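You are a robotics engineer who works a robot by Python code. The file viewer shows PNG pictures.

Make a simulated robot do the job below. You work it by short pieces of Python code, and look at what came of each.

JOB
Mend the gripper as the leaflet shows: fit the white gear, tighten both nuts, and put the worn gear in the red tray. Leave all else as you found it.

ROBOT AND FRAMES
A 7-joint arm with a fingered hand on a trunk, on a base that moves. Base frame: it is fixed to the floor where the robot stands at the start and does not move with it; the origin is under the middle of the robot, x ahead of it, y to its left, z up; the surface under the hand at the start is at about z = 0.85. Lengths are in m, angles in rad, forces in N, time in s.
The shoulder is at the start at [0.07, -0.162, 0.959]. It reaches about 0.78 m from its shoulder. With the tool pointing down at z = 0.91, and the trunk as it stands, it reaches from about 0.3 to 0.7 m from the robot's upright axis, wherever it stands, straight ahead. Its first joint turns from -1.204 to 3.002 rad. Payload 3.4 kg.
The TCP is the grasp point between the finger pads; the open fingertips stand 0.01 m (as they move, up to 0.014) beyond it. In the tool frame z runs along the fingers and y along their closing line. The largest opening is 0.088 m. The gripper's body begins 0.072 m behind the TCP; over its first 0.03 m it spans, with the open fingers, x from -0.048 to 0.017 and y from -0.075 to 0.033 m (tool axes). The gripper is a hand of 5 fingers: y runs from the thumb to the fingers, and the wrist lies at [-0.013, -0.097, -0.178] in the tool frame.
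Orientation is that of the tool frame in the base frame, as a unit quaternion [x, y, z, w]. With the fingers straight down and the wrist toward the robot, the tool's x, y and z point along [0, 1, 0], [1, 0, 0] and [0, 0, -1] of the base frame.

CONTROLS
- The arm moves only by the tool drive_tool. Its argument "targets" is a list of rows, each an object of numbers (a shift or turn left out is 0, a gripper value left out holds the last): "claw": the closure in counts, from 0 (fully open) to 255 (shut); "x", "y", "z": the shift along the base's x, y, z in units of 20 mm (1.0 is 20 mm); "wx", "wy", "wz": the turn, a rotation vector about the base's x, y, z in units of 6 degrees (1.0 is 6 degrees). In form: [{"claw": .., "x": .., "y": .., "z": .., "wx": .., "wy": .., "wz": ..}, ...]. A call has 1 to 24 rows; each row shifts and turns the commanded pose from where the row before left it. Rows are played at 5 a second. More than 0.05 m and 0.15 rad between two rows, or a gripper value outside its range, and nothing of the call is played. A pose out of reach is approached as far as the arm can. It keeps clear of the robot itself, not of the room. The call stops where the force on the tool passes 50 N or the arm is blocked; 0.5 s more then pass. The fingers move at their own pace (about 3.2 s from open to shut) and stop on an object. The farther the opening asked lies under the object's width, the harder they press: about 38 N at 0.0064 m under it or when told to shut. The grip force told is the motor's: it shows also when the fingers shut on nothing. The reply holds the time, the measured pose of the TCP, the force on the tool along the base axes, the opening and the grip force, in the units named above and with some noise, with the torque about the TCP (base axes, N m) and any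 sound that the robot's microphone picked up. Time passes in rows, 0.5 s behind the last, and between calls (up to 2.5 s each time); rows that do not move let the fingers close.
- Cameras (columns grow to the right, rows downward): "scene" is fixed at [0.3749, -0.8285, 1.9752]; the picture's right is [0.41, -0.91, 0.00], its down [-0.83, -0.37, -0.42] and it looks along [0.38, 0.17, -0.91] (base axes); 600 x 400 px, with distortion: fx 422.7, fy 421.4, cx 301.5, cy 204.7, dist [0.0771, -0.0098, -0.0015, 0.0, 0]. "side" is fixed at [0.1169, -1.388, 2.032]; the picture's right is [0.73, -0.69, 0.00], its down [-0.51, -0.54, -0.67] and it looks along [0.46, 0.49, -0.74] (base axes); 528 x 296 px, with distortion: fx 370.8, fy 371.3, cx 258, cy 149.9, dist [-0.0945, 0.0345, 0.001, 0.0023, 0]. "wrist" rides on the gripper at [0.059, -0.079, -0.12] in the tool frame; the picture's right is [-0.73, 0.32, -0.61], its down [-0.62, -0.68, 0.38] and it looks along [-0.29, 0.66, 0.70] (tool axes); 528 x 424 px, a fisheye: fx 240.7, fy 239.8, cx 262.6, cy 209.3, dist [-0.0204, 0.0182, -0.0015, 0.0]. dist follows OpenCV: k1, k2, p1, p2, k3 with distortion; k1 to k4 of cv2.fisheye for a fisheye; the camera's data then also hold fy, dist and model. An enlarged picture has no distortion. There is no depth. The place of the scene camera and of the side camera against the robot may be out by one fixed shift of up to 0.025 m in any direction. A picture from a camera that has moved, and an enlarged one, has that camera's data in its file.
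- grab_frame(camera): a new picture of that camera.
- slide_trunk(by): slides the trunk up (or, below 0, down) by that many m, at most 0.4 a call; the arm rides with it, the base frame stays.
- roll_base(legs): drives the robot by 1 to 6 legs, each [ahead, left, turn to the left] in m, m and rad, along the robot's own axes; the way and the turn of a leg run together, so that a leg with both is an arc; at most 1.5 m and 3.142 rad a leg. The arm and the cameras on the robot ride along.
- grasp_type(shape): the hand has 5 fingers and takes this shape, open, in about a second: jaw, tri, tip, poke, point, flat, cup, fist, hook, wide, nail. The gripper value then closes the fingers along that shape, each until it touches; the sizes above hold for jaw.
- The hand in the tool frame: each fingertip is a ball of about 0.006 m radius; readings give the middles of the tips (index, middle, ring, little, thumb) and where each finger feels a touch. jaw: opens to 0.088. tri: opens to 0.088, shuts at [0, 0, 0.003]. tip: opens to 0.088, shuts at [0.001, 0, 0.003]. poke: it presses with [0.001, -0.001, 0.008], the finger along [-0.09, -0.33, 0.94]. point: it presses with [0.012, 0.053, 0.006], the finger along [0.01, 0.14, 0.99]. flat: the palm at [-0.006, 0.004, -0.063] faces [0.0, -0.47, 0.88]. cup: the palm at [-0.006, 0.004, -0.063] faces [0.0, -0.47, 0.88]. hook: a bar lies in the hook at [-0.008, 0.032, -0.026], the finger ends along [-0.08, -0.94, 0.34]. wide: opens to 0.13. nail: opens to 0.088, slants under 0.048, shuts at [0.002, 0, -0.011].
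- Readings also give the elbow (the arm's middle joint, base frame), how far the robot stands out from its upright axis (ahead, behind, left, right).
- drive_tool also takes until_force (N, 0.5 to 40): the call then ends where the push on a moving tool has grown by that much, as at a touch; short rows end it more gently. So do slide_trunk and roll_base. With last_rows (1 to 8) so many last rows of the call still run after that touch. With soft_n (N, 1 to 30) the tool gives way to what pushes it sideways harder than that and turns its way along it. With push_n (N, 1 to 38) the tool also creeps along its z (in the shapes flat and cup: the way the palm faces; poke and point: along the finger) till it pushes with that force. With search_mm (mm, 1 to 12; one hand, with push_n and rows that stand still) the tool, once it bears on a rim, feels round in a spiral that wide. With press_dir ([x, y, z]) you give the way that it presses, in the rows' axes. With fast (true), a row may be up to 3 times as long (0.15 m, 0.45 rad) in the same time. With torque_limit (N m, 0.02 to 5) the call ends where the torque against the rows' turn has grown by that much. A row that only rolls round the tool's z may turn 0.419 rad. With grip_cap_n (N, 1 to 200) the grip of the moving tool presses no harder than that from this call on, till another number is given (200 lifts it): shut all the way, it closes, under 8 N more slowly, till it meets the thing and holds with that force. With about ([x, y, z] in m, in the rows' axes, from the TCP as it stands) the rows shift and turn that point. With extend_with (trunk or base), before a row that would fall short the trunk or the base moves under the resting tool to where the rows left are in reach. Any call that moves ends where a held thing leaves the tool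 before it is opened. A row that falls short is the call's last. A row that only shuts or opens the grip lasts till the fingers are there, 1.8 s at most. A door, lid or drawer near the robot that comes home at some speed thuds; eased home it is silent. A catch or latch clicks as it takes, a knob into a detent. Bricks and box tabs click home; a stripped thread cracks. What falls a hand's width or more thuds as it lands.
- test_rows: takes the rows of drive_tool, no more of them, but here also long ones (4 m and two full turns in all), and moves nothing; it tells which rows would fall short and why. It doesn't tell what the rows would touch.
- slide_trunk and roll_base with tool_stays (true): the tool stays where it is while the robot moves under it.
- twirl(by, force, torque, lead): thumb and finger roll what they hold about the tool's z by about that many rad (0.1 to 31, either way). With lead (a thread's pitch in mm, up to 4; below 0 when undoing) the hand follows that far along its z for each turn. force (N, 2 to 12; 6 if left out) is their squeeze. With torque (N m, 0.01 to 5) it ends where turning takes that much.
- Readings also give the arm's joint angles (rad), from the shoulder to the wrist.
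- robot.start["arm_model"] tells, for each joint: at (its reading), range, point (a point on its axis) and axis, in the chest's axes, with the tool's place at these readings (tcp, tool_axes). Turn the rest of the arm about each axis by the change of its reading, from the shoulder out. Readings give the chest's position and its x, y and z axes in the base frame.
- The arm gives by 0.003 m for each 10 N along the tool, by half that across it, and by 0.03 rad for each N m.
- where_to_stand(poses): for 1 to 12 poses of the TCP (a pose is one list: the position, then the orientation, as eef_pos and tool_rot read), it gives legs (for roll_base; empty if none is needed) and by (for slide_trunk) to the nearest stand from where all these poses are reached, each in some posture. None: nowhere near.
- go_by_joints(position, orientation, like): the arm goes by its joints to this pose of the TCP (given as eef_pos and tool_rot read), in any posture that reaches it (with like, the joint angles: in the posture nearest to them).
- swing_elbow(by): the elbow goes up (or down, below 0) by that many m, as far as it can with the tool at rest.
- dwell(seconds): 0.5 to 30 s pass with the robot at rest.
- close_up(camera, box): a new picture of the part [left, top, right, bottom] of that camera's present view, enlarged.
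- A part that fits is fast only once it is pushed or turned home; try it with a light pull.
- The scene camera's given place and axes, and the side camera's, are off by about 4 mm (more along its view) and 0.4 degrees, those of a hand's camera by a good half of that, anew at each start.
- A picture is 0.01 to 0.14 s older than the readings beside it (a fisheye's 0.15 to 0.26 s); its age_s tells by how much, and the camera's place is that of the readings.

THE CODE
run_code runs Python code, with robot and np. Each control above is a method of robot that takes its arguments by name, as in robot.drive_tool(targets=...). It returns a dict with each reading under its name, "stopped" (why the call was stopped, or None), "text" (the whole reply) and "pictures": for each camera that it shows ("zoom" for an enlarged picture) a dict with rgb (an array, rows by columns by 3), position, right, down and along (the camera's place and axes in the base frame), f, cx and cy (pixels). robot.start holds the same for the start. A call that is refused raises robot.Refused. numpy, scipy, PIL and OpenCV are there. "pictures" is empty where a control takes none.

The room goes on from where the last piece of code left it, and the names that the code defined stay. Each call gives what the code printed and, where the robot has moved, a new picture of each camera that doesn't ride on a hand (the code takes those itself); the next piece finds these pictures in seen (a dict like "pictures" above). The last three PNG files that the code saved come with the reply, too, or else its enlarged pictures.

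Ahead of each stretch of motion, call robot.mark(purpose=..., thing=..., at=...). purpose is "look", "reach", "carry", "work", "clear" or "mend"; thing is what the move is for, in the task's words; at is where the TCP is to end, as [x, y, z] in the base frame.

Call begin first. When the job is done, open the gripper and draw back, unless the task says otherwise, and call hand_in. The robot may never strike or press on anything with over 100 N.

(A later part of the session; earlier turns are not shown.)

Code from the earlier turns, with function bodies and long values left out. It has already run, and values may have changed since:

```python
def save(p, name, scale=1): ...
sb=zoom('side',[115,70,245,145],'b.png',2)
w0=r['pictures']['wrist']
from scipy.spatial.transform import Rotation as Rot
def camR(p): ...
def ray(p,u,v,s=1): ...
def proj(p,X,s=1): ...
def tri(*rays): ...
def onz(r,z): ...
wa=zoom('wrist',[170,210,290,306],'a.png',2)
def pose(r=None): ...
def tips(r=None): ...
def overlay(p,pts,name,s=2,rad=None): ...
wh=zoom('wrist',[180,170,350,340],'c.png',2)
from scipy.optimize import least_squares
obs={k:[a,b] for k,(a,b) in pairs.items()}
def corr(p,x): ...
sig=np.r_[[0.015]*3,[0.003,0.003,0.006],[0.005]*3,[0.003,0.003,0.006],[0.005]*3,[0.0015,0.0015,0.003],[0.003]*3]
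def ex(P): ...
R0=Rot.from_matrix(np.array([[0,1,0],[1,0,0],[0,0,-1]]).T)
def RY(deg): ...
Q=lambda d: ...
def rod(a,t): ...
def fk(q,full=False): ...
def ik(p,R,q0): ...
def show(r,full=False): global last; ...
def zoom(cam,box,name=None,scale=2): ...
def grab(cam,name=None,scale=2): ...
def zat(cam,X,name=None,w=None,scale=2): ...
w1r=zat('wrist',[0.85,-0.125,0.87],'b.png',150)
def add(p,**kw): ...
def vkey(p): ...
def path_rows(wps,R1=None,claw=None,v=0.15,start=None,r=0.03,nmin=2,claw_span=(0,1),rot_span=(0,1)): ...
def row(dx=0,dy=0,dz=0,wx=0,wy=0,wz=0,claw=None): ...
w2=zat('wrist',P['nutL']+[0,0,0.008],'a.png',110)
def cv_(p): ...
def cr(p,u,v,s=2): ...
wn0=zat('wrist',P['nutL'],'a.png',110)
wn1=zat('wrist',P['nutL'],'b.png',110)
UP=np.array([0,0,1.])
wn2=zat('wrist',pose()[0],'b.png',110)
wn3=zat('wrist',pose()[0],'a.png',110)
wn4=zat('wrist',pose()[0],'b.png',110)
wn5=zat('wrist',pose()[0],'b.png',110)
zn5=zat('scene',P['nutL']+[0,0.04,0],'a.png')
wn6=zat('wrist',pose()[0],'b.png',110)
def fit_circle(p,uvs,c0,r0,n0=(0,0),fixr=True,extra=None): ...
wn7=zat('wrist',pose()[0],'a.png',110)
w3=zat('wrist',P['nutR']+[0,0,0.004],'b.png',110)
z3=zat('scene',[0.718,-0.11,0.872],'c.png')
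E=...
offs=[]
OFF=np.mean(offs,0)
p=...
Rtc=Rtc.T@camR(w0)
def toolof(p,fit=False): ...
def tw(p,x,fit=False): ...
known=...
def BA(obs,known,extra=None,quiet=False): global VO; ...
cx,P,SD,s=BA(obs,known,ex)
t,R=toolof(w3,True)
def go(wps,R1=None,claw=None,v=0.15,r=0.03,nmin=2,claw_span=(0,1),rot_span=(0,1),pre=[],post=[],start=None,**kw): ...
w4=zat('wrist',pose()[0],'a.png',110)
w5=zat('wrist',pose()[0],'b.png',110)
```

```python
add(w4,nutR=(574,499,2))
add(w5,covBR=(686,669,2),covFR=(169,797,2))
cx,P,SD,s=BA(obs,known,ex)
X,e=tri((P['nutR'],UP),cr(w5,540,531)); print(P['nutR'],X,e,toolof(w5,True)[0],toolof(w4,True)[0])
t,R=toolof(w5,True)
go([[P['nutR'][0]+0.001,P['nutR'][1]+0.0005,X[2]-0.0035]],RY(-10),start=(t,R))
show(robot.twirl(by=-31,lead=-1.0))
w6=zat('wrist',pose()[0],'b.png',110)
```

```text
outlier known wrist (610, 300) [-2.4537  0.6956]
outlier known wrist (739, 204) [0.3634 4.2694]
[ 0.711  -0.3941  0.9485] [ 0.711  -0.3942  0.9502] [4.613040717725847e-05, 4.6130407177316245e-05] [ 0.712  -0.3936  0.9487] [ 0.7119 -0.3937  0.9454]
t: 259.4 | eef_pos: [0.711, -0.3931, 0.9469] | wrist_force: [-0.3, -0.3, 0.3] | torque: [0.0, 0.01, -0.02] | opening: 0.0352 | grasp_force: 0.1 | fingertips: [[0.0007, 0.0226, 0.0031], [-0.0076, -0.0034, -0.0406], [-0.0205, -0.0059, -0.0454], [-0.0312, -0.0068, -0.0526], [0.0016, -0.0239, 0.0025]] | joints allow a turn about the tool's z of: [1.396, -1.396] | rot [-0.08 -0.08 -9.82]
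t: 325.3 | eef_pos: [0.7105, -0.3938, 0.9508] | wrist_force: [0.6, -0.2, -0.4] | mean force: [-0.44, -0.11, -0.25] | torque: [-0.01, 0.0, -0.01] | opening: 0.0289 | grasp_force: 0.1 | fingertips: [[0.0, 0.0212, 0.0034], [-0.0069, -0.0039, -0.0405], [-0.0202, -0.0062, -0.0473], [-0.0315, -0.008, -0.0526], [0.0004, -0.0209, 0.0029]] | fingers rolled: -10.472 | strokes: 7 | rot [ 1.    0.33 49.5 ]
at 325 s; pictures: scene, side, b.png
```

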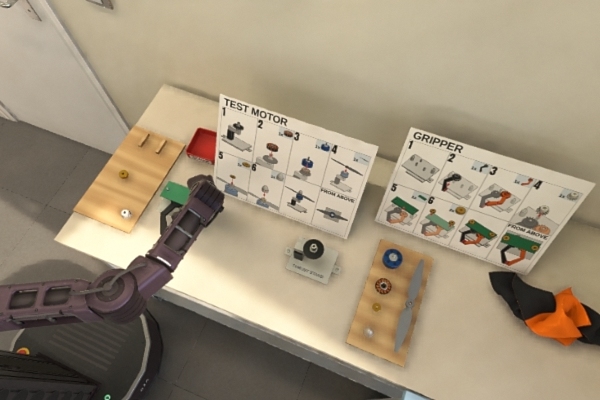

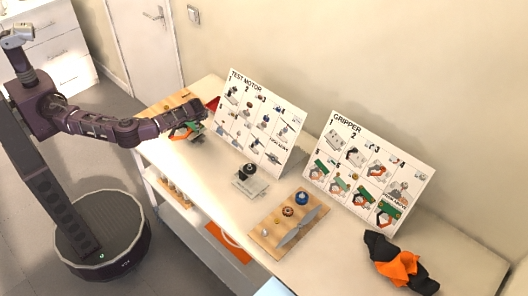

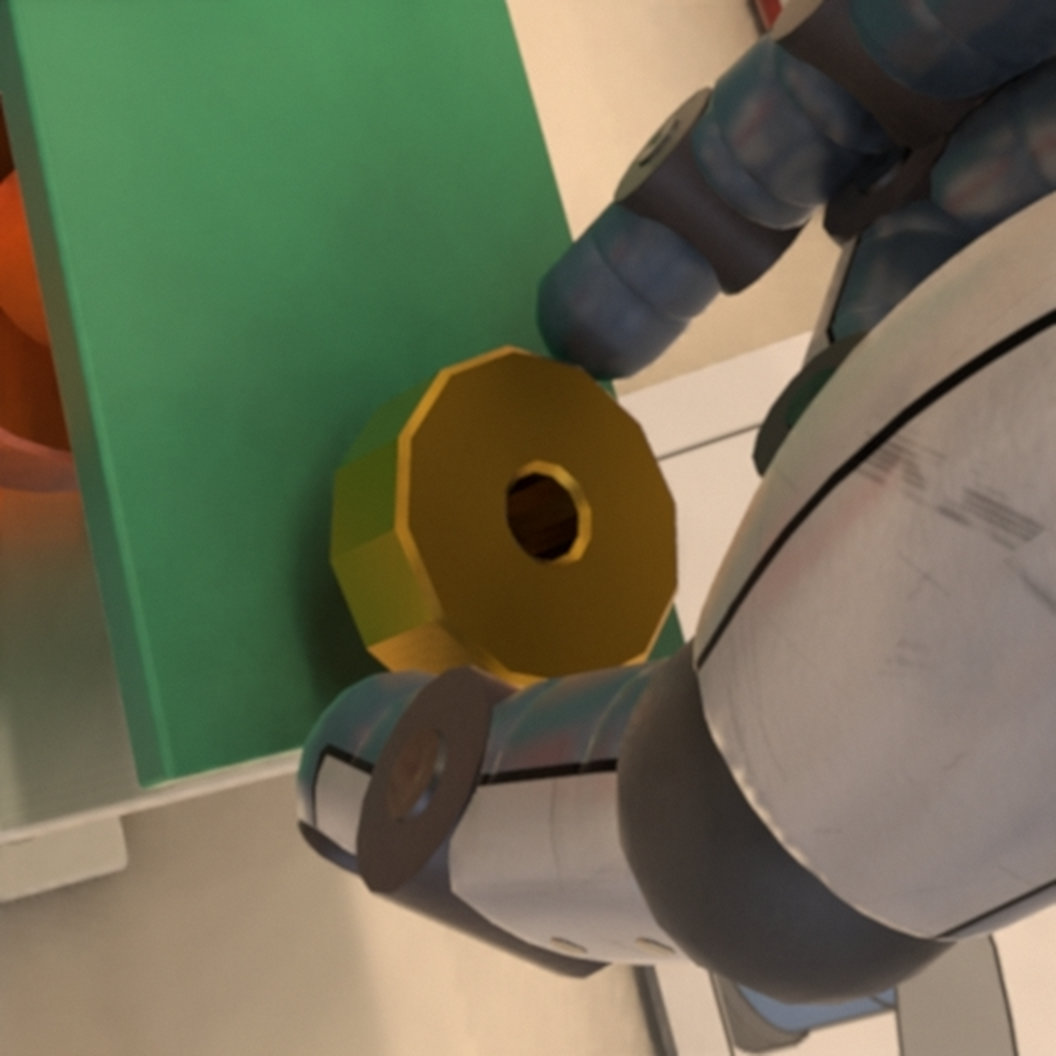

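```python
p=pose()[0]
go([p+[0,0,-0.002]],RY(-10))
show(robot.twirl(by=-31,lead=-1.0))
w7=zat('wrist',pose()[0],'b.png',110)
```

```text
t: 328.4 | eef_pos: [0.7093, -0.3944, 0.9479] | wrist_force: [0.3, -0.3, 0.1] | torque: [0.0, -0.01, -0.01] | opening: 0.029 | grasp_force: 0.1 | fingertips: [[-0.0004, 0.0195, 0.0029], [-0.0076, -0.0024, -0.04], [-0.0202, -0.0062, -0.0473], [-0.031, -0.0056, -0.0518], [0.0004, -0.0209, 0.0029]] | joints allow a turn about the tool's z of: [1.396, -1.396] | rot [ 0.32  0.   -9.98]
t: 362.6 | eef_pos: [0.7103, -0.3943, 0.9562] | wrist_force: [-0.5, 0.1, -1.7] | torque: [0.0, -0.01, -0.01] | opening: 0.0234 | grasp_force: 9.5 | fingertips: [[0.0009, 0.017, 0.0031], [-0.0066, -0.002, -0.0501], [-0.0213, -0.0043, -0.0545], [-0.0311, -0.005, -0.0591], [0.0002, -0.0168, 0.0022]] | touch: [[0.0008, 0.0131, 0.0031], -, -, -, [-0.0001, -0.0135, 0.0021]] | fingers rolled: -6.283 | strokes: 4 | stopped: it has come off its thread and is still held | rot [ 0.84  0.   49.4 ]
at 363 s; pictures: scene, side, b.png
```

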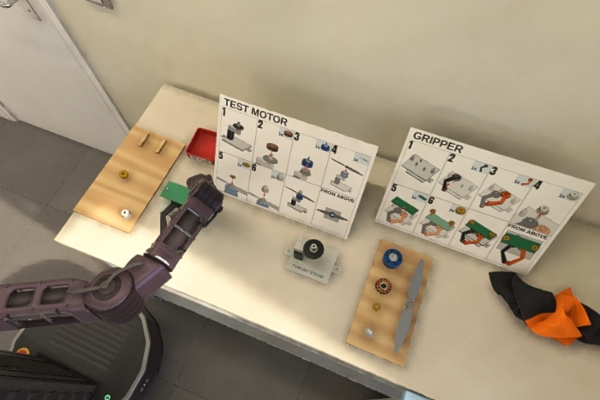

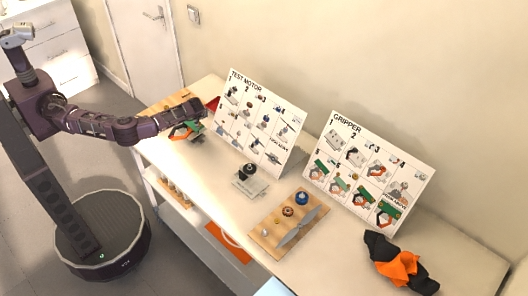

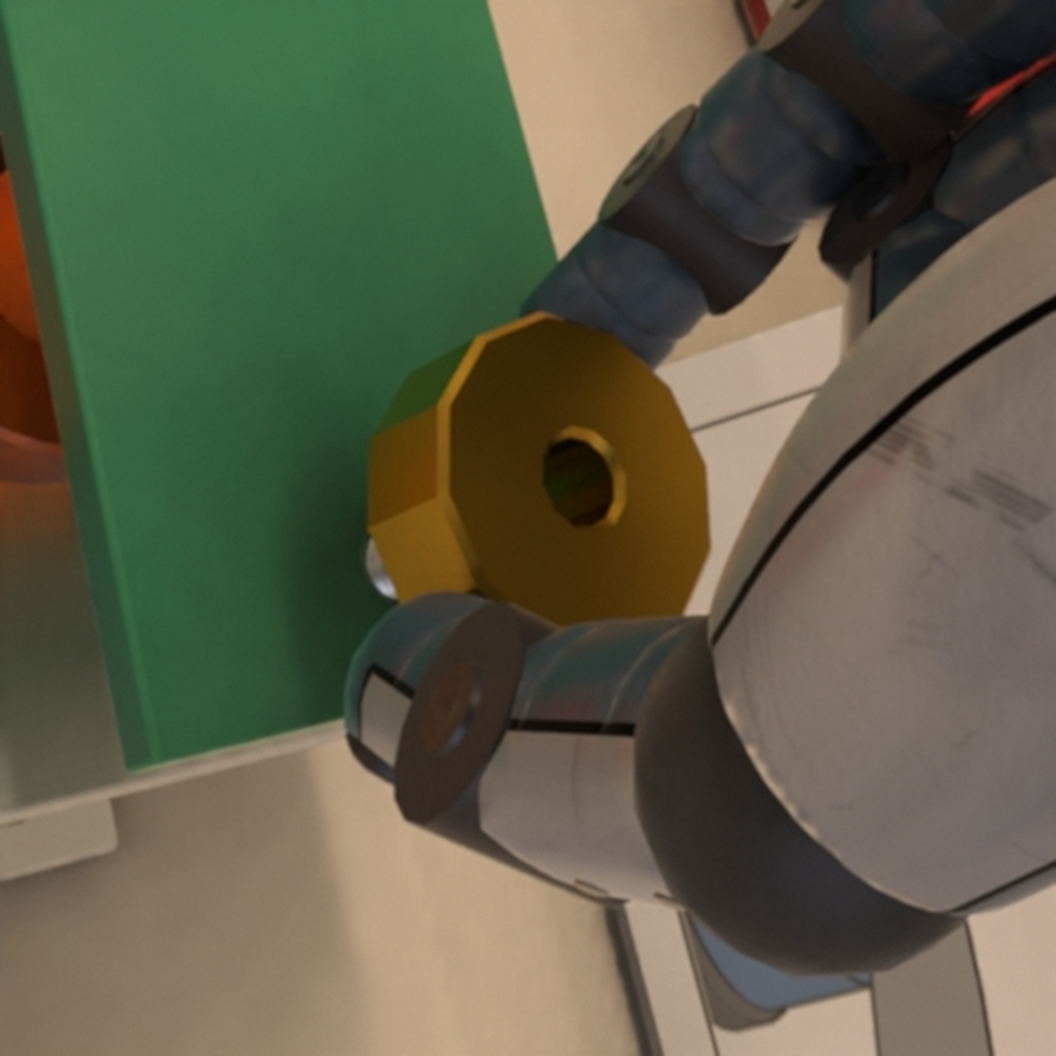

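```python
p=pose()[0]
robot.mark(purpose='carry',thing='right nut',at=[0.72,-0.18,0.871])
go([[p[0],p[1],0.995],[0.72,-0.18,0.985],[0.72,-0.18,0.878]],RY(15),v=0.10,r=0.025,rot_span=(0.15,0.9),grip_cap_n=8)
show(robot.drive_tool(targets=[row(dz=-0.002)]*2+[row(dz=-0.001)]*8,until_force=2.0))
w8=zat('wrist',pose()[0],'b.png',110)
s8=zat('side',[0.71,-0.34,0.935],'c.png',60)
z8=zat('scene',[0.71,-0.34,0.935],'a.png',80)
```

```text
t: 366.8 | eef_pos: [0.7195, -0.1798, 0.8773] | wrist_force: [0.1, 0.4, -0.7] | torque: [-0.01, 0.0, -0.02] | opening: 0.0213 | grasp_force: 8.1 | fingertips: [[0.0, 0.0154, 0.003], [-0.0066, -0.002, -0.0501], [-0.0209, -0.0034, -0.055], [-0.0311, -0.005, -0.0591], [0.0002, -0.0168, 0.0022]] | touch: [[0.0013, 0.0115, 0.0027], -, -, -, [-0.0021, -0.0128, 0.0018]] | joints allow a turn about the tool's z of: [2.094, -0.349] | rot [-0.16  0.   15.27]
t: 369.2 | eef_pos: [0.7193, -0.1795, 0.8703] | wrist_force: [-0.4, 0.8, 0.1] | torque: [0.01, -0.01, 0.0] | opening: 0.0213 | grasp_force: 8.5 | fingertips: [[0.0, 0.0154, 0.003], [-0.0066, -0.002, -0.0501], [-0.0209, -0.0034, -0.055], [-0.0311, -0.005, -0.0591], [0.0002, -0.0168, 0.0022]] | touch: [[0.0014, 0.0121, 0.0028], -, -, -, [0.0002, -0.012, 0.002]] | joints allow a turn about the tool's z of: [2.094, -0.349] | stopped in row 9: the force on the tool changed by as much as was asked; the commanded pose now lies on the row's line, as far along as the tool got | rot [-0.16  0.   15.27]
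at 369 s; pictures: scene, side, b.png, c.png, a.png
```

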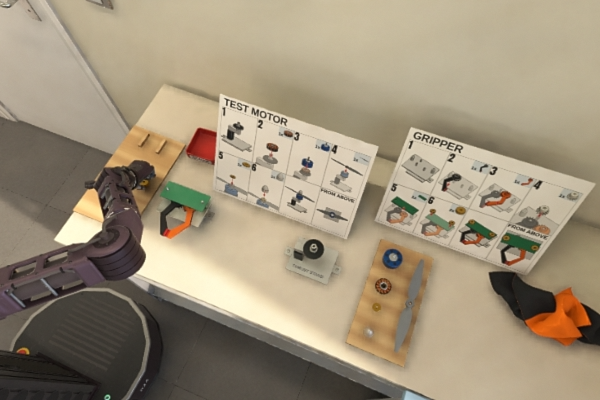

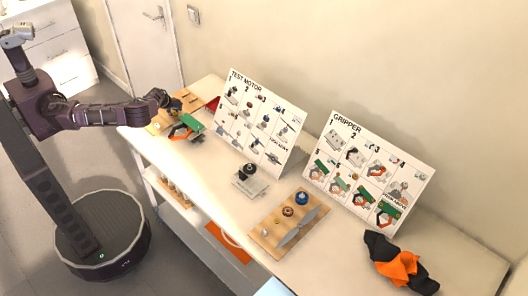

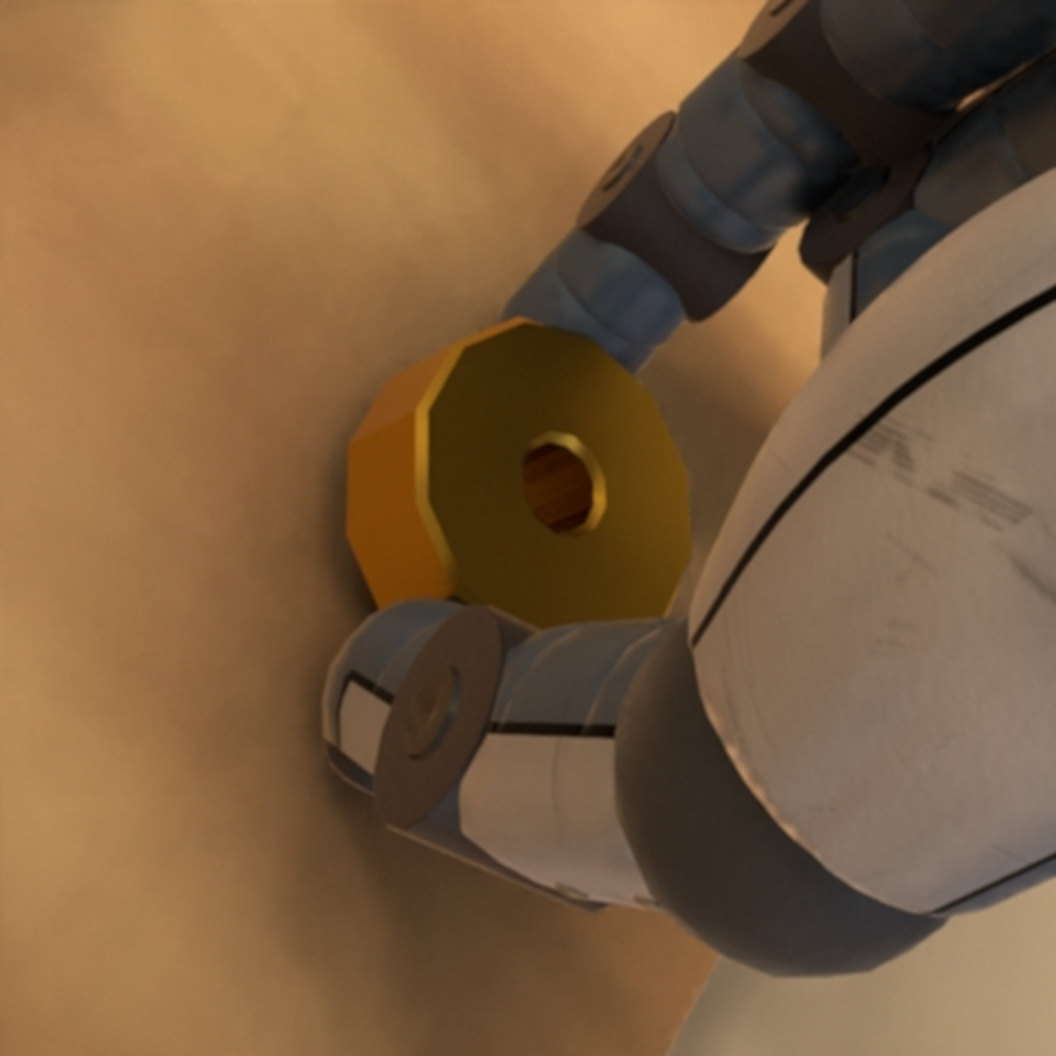

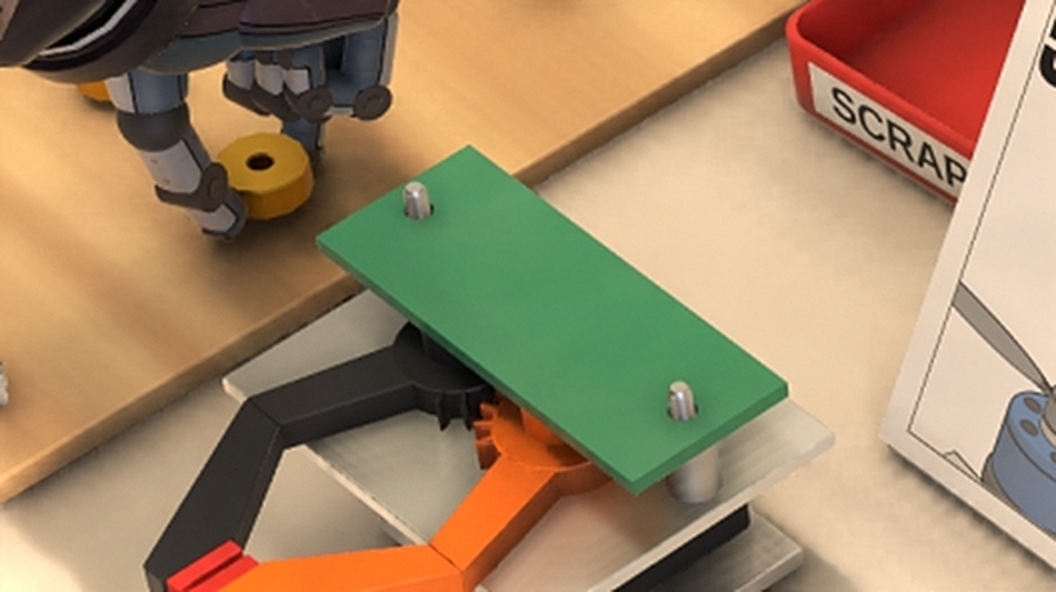

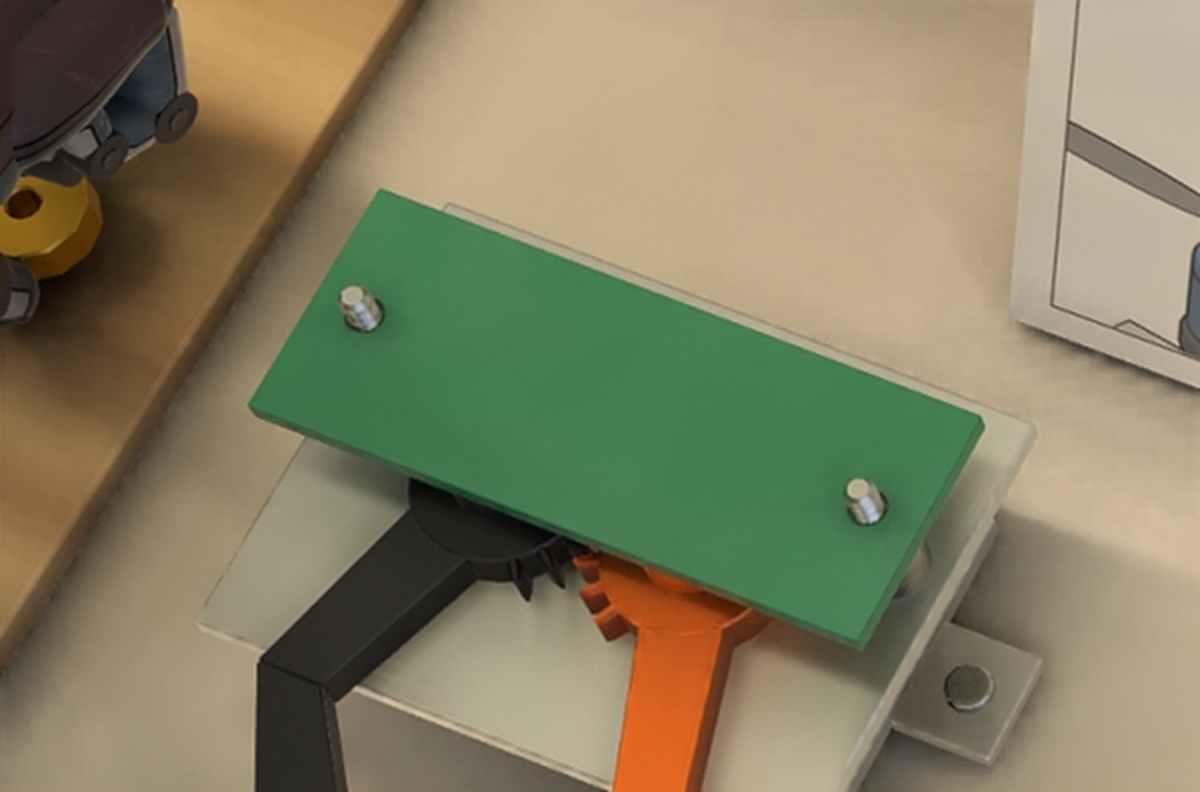

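```python
add(w8,nut2=(565,484,2)); add(s8,nut2=(260,161)); add(z8,nut2=(24,203,2.5))
add(z8,studL=(353,296),studR=(859,489)); add(s8,studL=(414,188),studR=(680,387))
def ex(P):
    o=[]
    for g in (['bFR','bBR','bBL','bFL'],['r1','r2','r3','r4','r5','r6'],['covFL','covBL','covBR','covFR'],['nutL','nutR'],['plFL','plFR','plBR'],['studL','studR'],['nut1','nut2']):
        m=np.mean([P[k][2] for k in g]); o+=[(P[k][2]-m)/0.0003 for k in g]
    for a in 'LR': o+=list((P['stud'+a]-P['nut'+a])[:2]/0.0001)
    o.append((P['covFR'][2]-0.9355)/0.0006)
    return o
cx,P,SD,s=BA(obs,known,ex)
for k in ['studL','studR','nut1','nut2','covFL','covBL','covBR','covFR','bFR','gear']: print(k,P[k])
print('cover underside',tri((P['covFL'],UP),cr(wn1,127,398)),tri((P['covFL'],UP),cr(wn2,112,400)))
C=np.array([onz(cr(z8,u,v),P['covFL'][2]) for u,v in [(248,405),(380,188),(983,416),(861,644)]]); print(C,C.mean(0))
d=C[0]+C[1]-C[2]-C[3]; print(np.degrees(np.arctan2(-d[0],d[1])))
d=P['studL']-P['studR']; GY=np.degrees(np.arctan2(-d[0],d[1])); print(GY,np.linalg.norm(d))
CC=C.mean(0)
robot.mark(purpose='clear',thing='right nut',at=[0.7195,-0.1795,0.90])
show(robot.drive_tool(targets=[row(claw=150)]))
robot.mark(purpose='reach',thing='green cover',at=[CC[0],CC[1],0.936])
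p=pose()[0]
go([[p[0],p[1],0.99],[CC[0],CC[1],0.995],[CC[0],CC[1],0.975]],RY(GY),claw=70,claw_span=(0.3,1),v=0.12,r=0.04,rot_span=(0.15,0.9))
show(robot.grasp_type(shape='tri'))
w9=zat('wrist',CC,'b.png',200)
z9=zat('scene',[0.68,-0.15,0.872],'c.png')
```

```text
outlier known wrist (610, 300) [-2.5607  0.7351]
outlier known wrist (739, 204) [0.2528 4.3152]
studL [ 0.7068 -0.288   0.9431]
studR [ 0.7108 -0.394   0.9433]
nut1 [ 0.7184 -0.1111  0.8742]
nut2 [ 0.72  -0.18   0.874]
covFL [ 0.6817 -0.2783  0.9349]
covBL [ 0.7309 -0.2765  0.9351]
covBR [ 0.7357 -0.404   0.9349]
covFR [ 0.6867 -0.4058  0.9349]
bFR [ 0.5706 -0.2218  0.8582]
gear [ 0.6138 -0.189   0.8787]
cover underside (array([ 0.6817, -0.2783,  0.9298]), [0.00010679665493322287, 0.0001067966549331111]) (array([ 0.6817, -0.2783,  0.9298]), [9.662045357738592e-05, 9.662045357732519e-05])
[[ 0.6819 -0.2778  0.9349]
 [ 0.7314 -0.2761  0.9349]
 [ 0.7361 -0.4041  0.9349]
 [ 0.6862 -0.4065  0.9349]] [ 0.7089 -0.3411  0.9349]
2.0140158804355868
2.1520201709372806 0.10614139388210993
t: 370.5 | eef_pos: [0.719, -0.1794, 0.8696] | wrist_force: [0.5, 1.1, 1.0] | mean force: [-0.03, -0.01, 0.49] | torque: [-0.04, -0.07, -0.01] | opening: 0.0382 | grasp_force: 0.1 | fingertips: [[-0.0001, 0.0245, 0.0027], [-0.0085, -0.003, -0.0401], [-0.0213, -0.0045, -0.0488], [-0.0306, -0.0068, -0.0532], [0.0002, -0.0254, 0.0012]] | touch: [[0.0029, 0.0275, 0.0102], -, -, -, -] | joints allow a turn about the tool's z of: [2.094, -0.349] | rot [-0.16  0.   15.27]
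t: 373.4 | eef_pos: [0.7092, -0.3415, 0.9739] | wrist_force: [0.9, 1.2, -0.6] | torque: [-0.03, 0.01, 0.01] | opening: 0.062 | grasp_force: 0.2 | fingertips: [[0.0001, 0.0369, 0.0026], [-0.0077, -0.0038, -0.0389], [-0.0208, -0.0055, -0.0468], [-0.0313, -0.0074, -0.0522], [-0.0001, -0.0387, 0.0022]] | joints allow a turn about the tool's z of: [1.396, -1.396] | rot [0.32 0.   1.94]
t: 374.3 | eef_pos: [0.7092, -0.3413, 0.9743] | wrist_force: [-0.1, 0.3, 0.2] | torque: [0.01, 0.03, 0.03] | opening: 0.0814 | grasp_force: 0.0 | fingertips: [[0.0075, 0.0493, 0.0029], [-0.0071, 0.0469, 0.0034], [-0.0208, -0.0055, -0.0468], [-0.0313, -0.0074, -0.0522], [-0.0001, -0.0501, 0.0011]] | rot [ 0.32 -0.16  1.94]
at 374 s; pictures: scene, side, b.png, c.png
```

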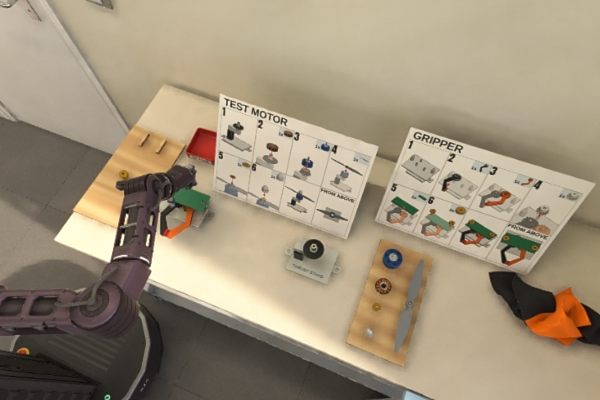

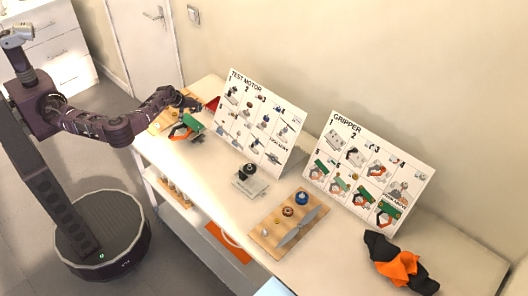

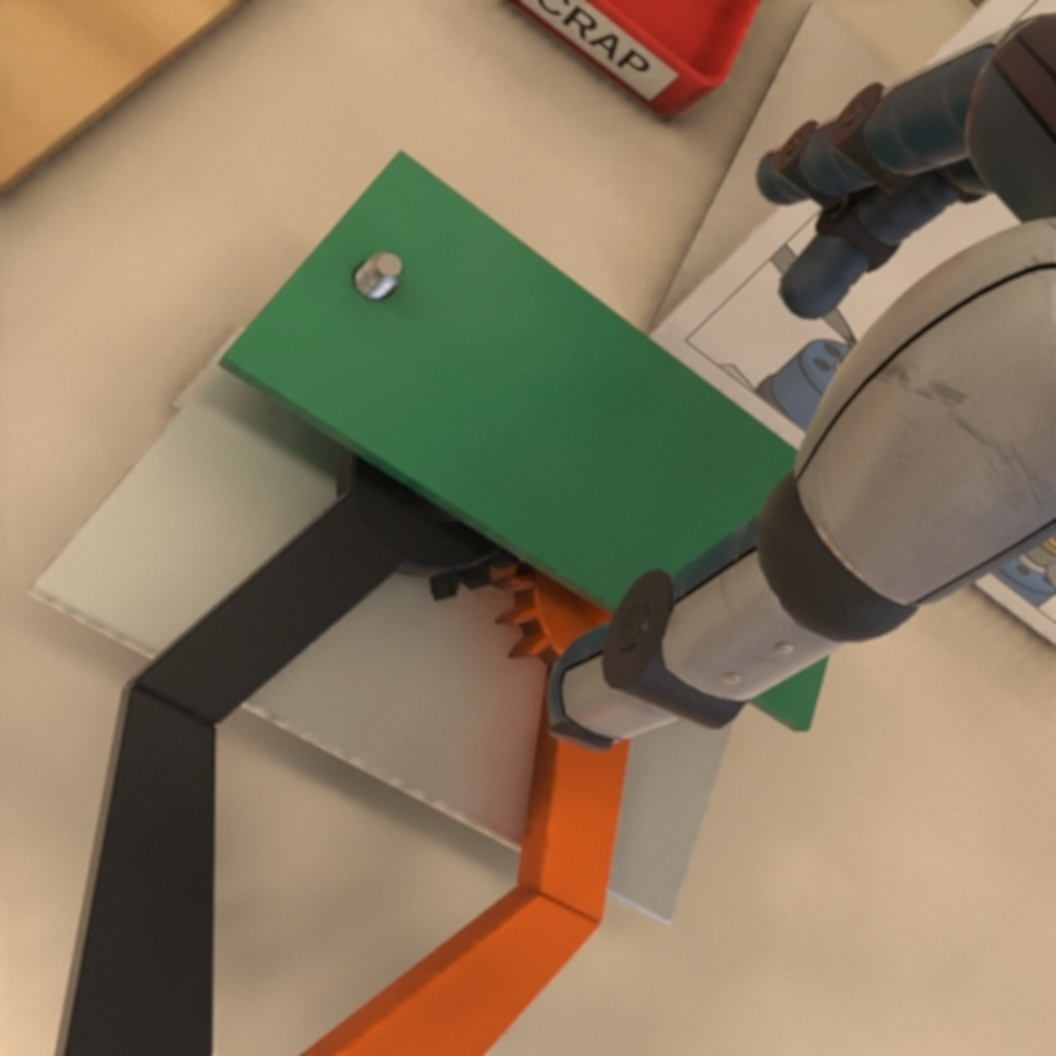

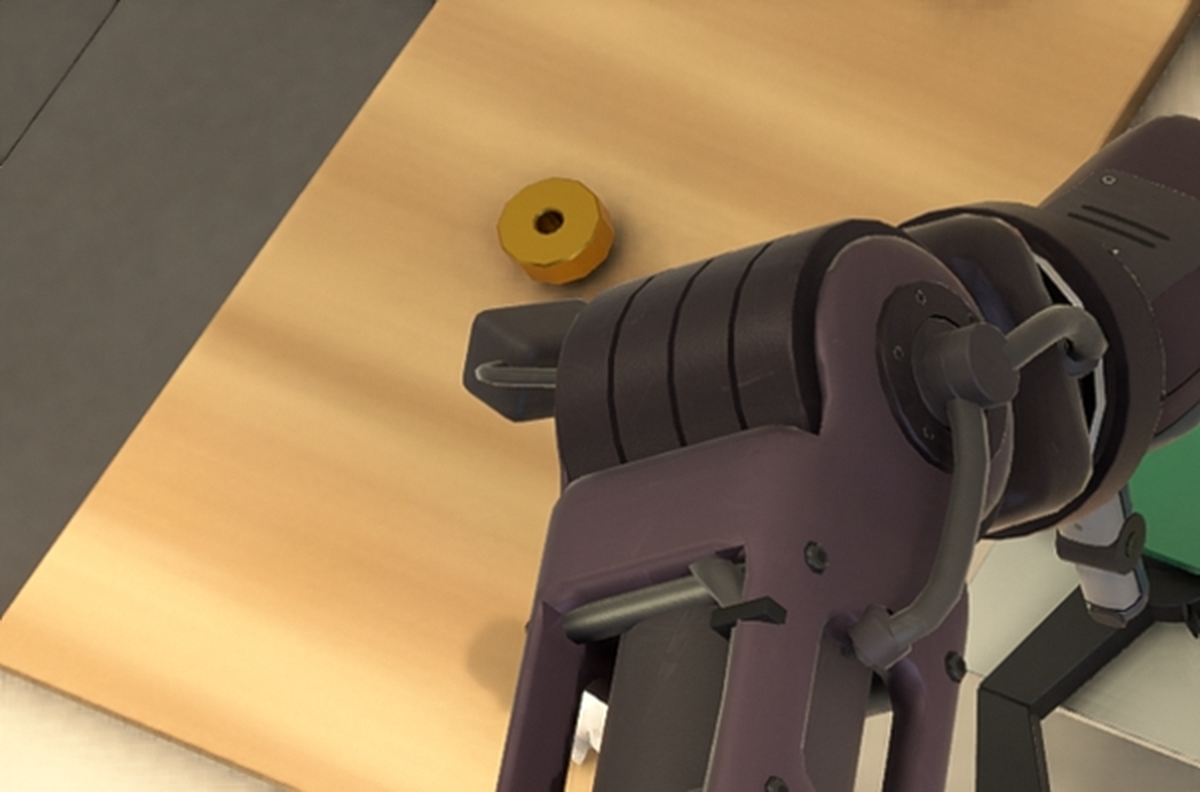

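```python
add(w9,studL=(389,264),plFL=(35,592),plFR=(670,922),covFL=(225,358),covBL=(402,150),covFR=(808,729))
cx,P,SD,s=BA(obs,known,ex)
t,R=toolof(w9,True); print(t,pose()[0])
t=0.6*t+0.4*pose()[0]
go([[CC[0]+0.0005,CC[1],0.935]],RY(GY),claw=65,v=0.045,start=(t,R),post=[row()])
w10=zat('wrist',CC,'a.png',200)
s10=zat('side',CC,'b.png',60)
print(toolof(w10)[0])
```

```text
outlier known wrist (610, 300) [-2.517  0.737]
outlier known wrist (739, 204) [0.2856 4.3181]
[ 0.7088 -0.3412  0.9756] [ 0.7092 -0.3413  0.9743]
t: 376.1 | eef_pos: [0.7107, -0.3404, 0.9348] | wrist_force: [0.3, -0.1, -0.2] | torque: [0.01, 0.02, 0.01] | opening: 0.0653 | grasp_force: 0.0 | fingertips: [[0.0066, 0.038, 0.0036], [-0.0062, 0.0378, 0.0029], [-0.0208, -0.0055, -0.0468], [-0.0305, -0.0074, -0.0515], [-0.0002, -0.0397, 0.0017]] | joints allow a turn about the tool's z of: [1.571, -1.396] | rot [-0.24  0.08  2.43]
[ 0.7091 -0.341   0.9349]
at 376 s; pictures: scene, side, a.png, b.png
```

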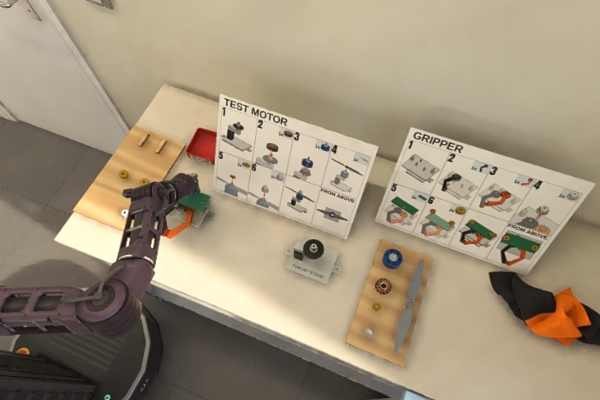

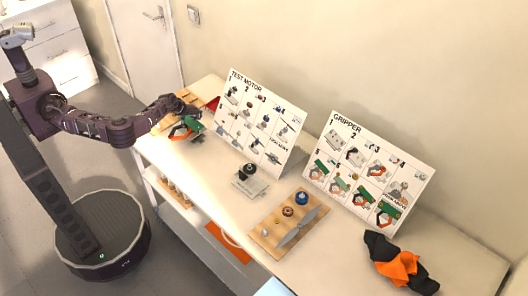

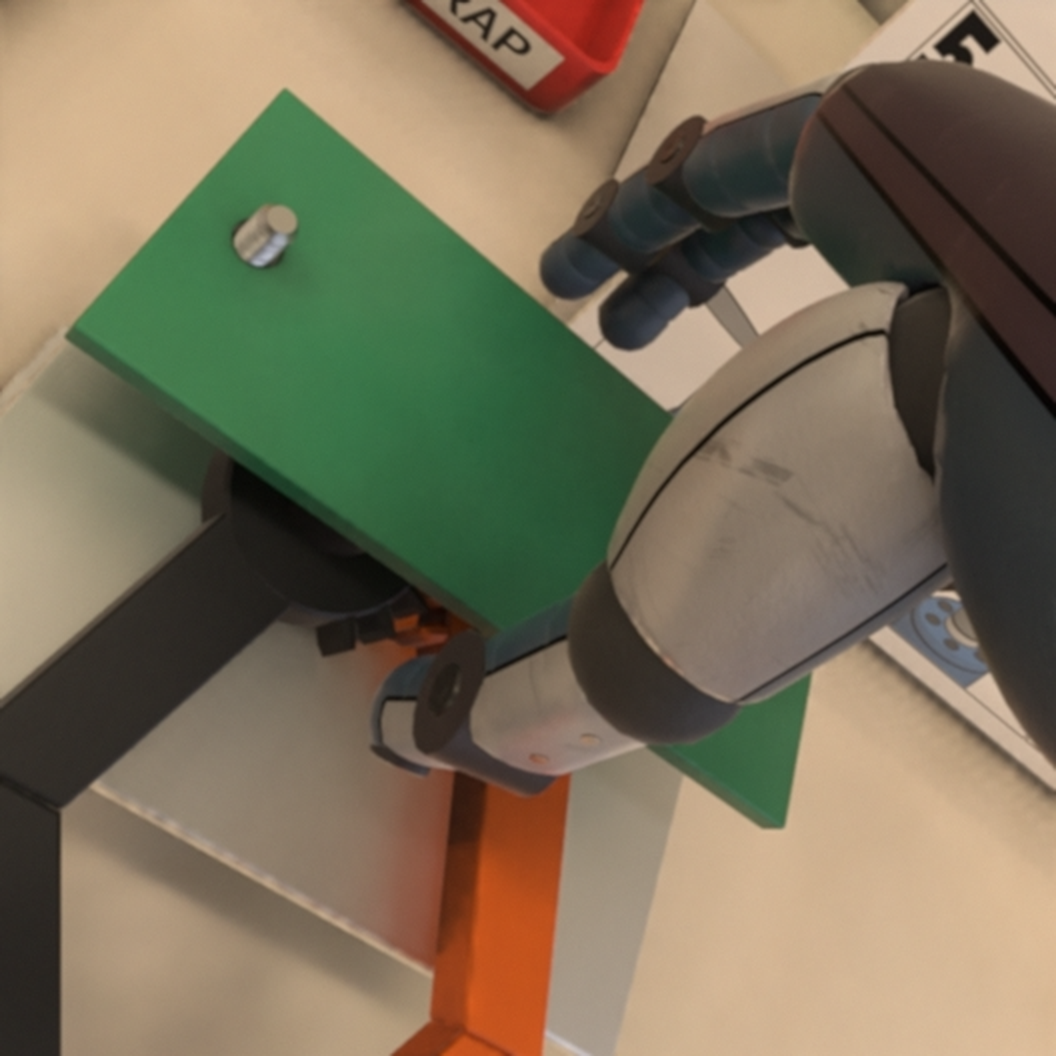

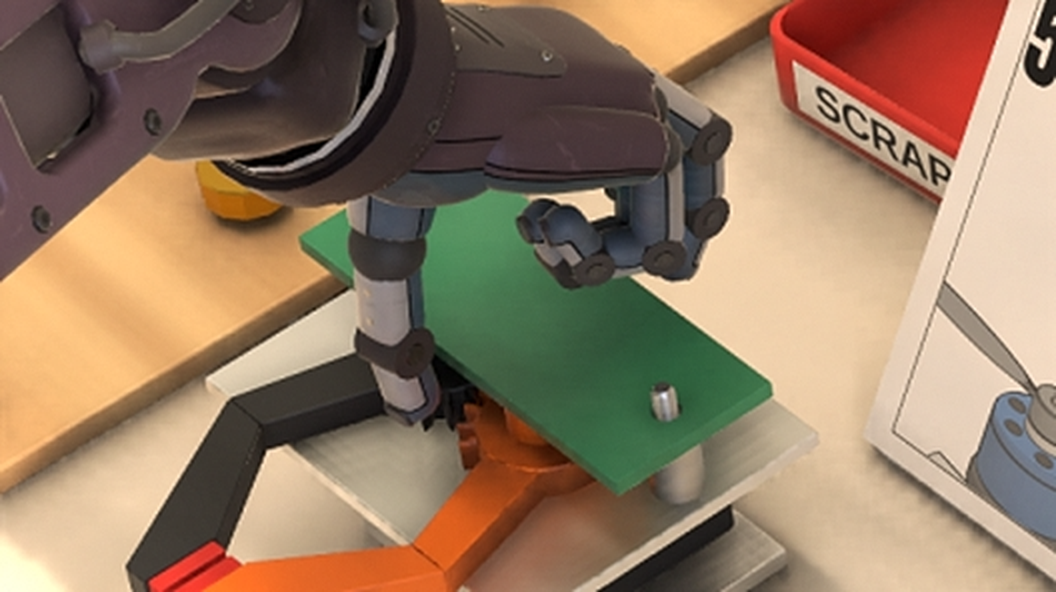

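```python
add(w10,studL=(282,220),covFL=(73,331),covBL=(286,87),covFR=(784,827))
cx,P,SD,s=BA(obs,known,ex)
print(toolof(w10,True)[0],P['covFL'])
show(robot.drive_tool(targets=[row(claw=255)],grip_cap_n=10))
w11=zat('wrist',CC,'a.png',200)
s11=zat('side',CC,'b.png',60)
```

```text
outlier known wrist (610, 300) [-2.5204  0.7428]
outlier known wrist (739, 204) [0.2844 4.3239]
[ 0.7089 -0.3413  0.9347] [ 0.6815 -0.2784  0.9349]
t: 377.8 | eef_pos: [0.709, -0.3406, 0.9343] | wrist_force: [-0.6, 0.9, 0.2] | mean force: [-0.07, 0.12, -0.14] | torque: [-0.01, -0.02, 0.0] | opening: 0.0445 | grasp_force: 9.8 | fingertips: [[0.0065, 0.0279, 0.0034], [-0.0074, 0.0286, 0.0033], [-0.0208, -0.0061, -0.0503], [-0.0297, -0.0068, -0.0554], [0.0004, -0.0292, 0.0025]] | touch: [[0.0069, 0.0235, 0.0032], [-0.007, 0.0238, 0.0031], -, -, [0.0006, -0.026, 0.002]] | joints allow a turn about the tool's z of: [1.571, -1.396] | rot [-0.24  0.08  2.43]
at 378 s; pictures: scene, side, a.png, b.png
```

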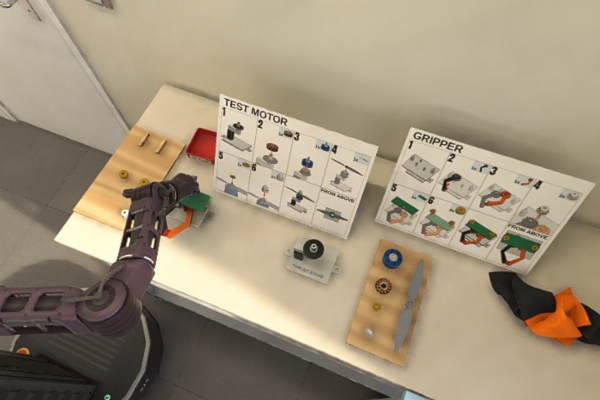

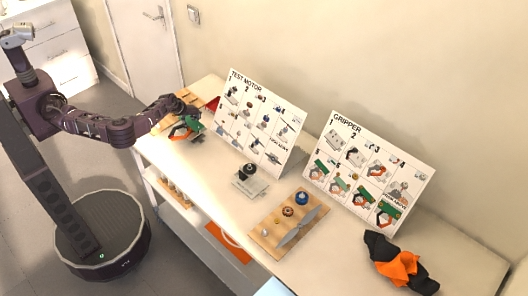

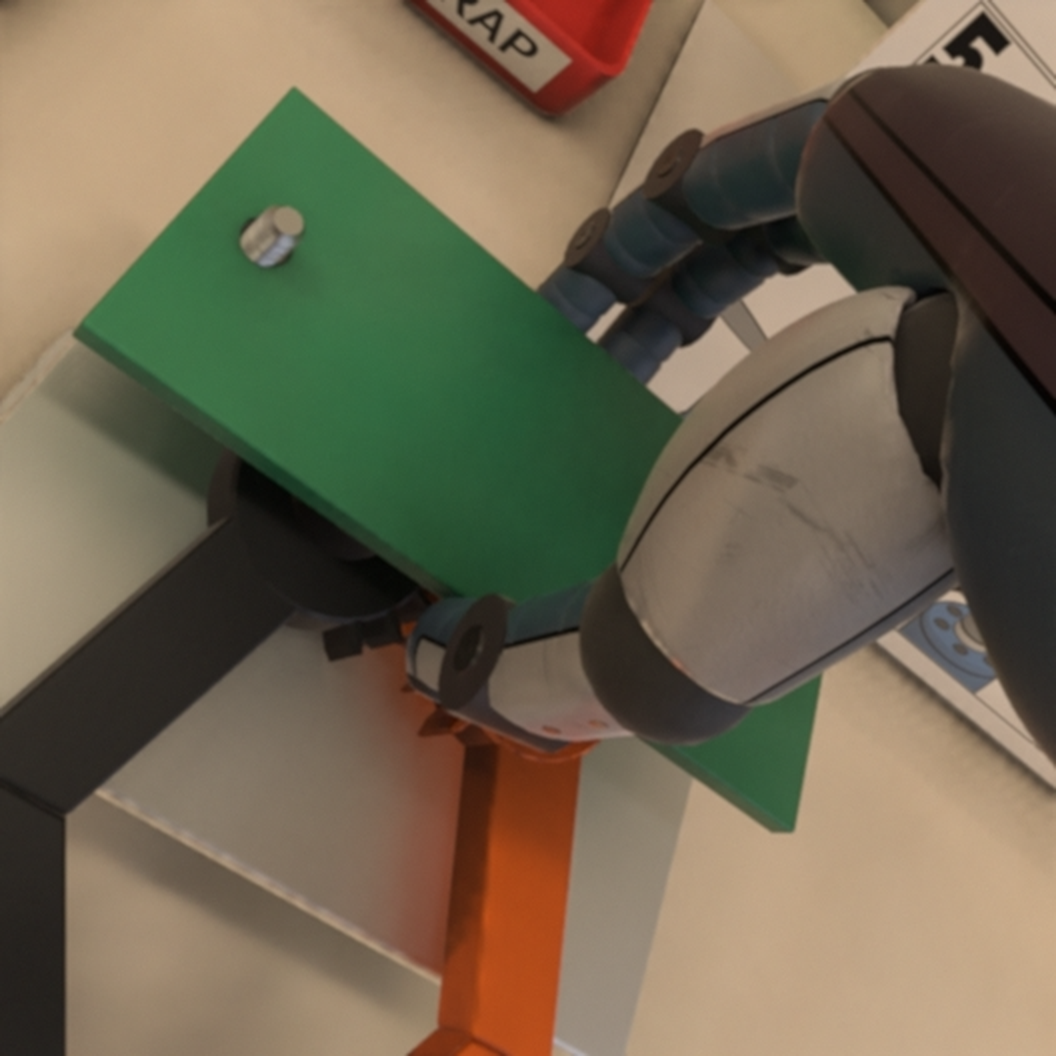

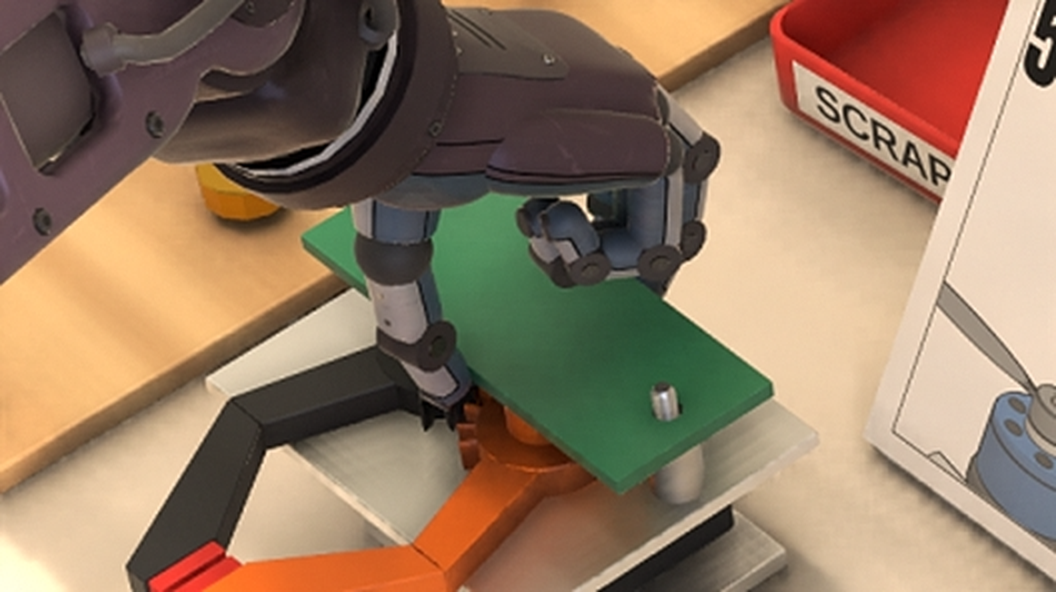

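```python
RC=(P['r1']+P['r6']+P['r4']+P['r5'])/4; print(RC)
robot.mark(purpose='carry',thing='green cover',at=[RC[0],RC[1],0.875])
show(robot.drive_tool(targets=[row(dz=0.002)]+[row(dz=0.003)]*4+[row(dz=0.004)]*3,until_force=6))
w12=zat('wrist',CC,'a.png',200)
s12=zat('side',CC,'b.png',60)
```

```text
[ 0.8469 -0.1257  0.8698]
t: 379.7 | eef_pos: [0.7089, -0.3418, 0.9594] | wrist_force: [-0.8, 0.2, -1.6] | torque: [0.0, 0.0, 0.01] | opening: 0.044 | grasp_force: 10.0 | fingertips: [[0.0077, 0.0286, 0.0043], [-0.0074, 0.0286, 0.0033], [-0.0207, -0.0043, -0.0547], [-0.0308, -0.005, -0.0591], [0.0004, -0.0292, 0.0025]] | touch: [[0.0079, 0.0238, 0.0043], [-0.0073, 0.0249, 0.0035], -, -, [0.0002, -0.026, 0.0022]] | joints allow a turn about the tool's z of: [1.571, -1.396] | rot [-0.24  0.08  2.43]
at 380 s; pictures: scene, side, a.png, b.png
```

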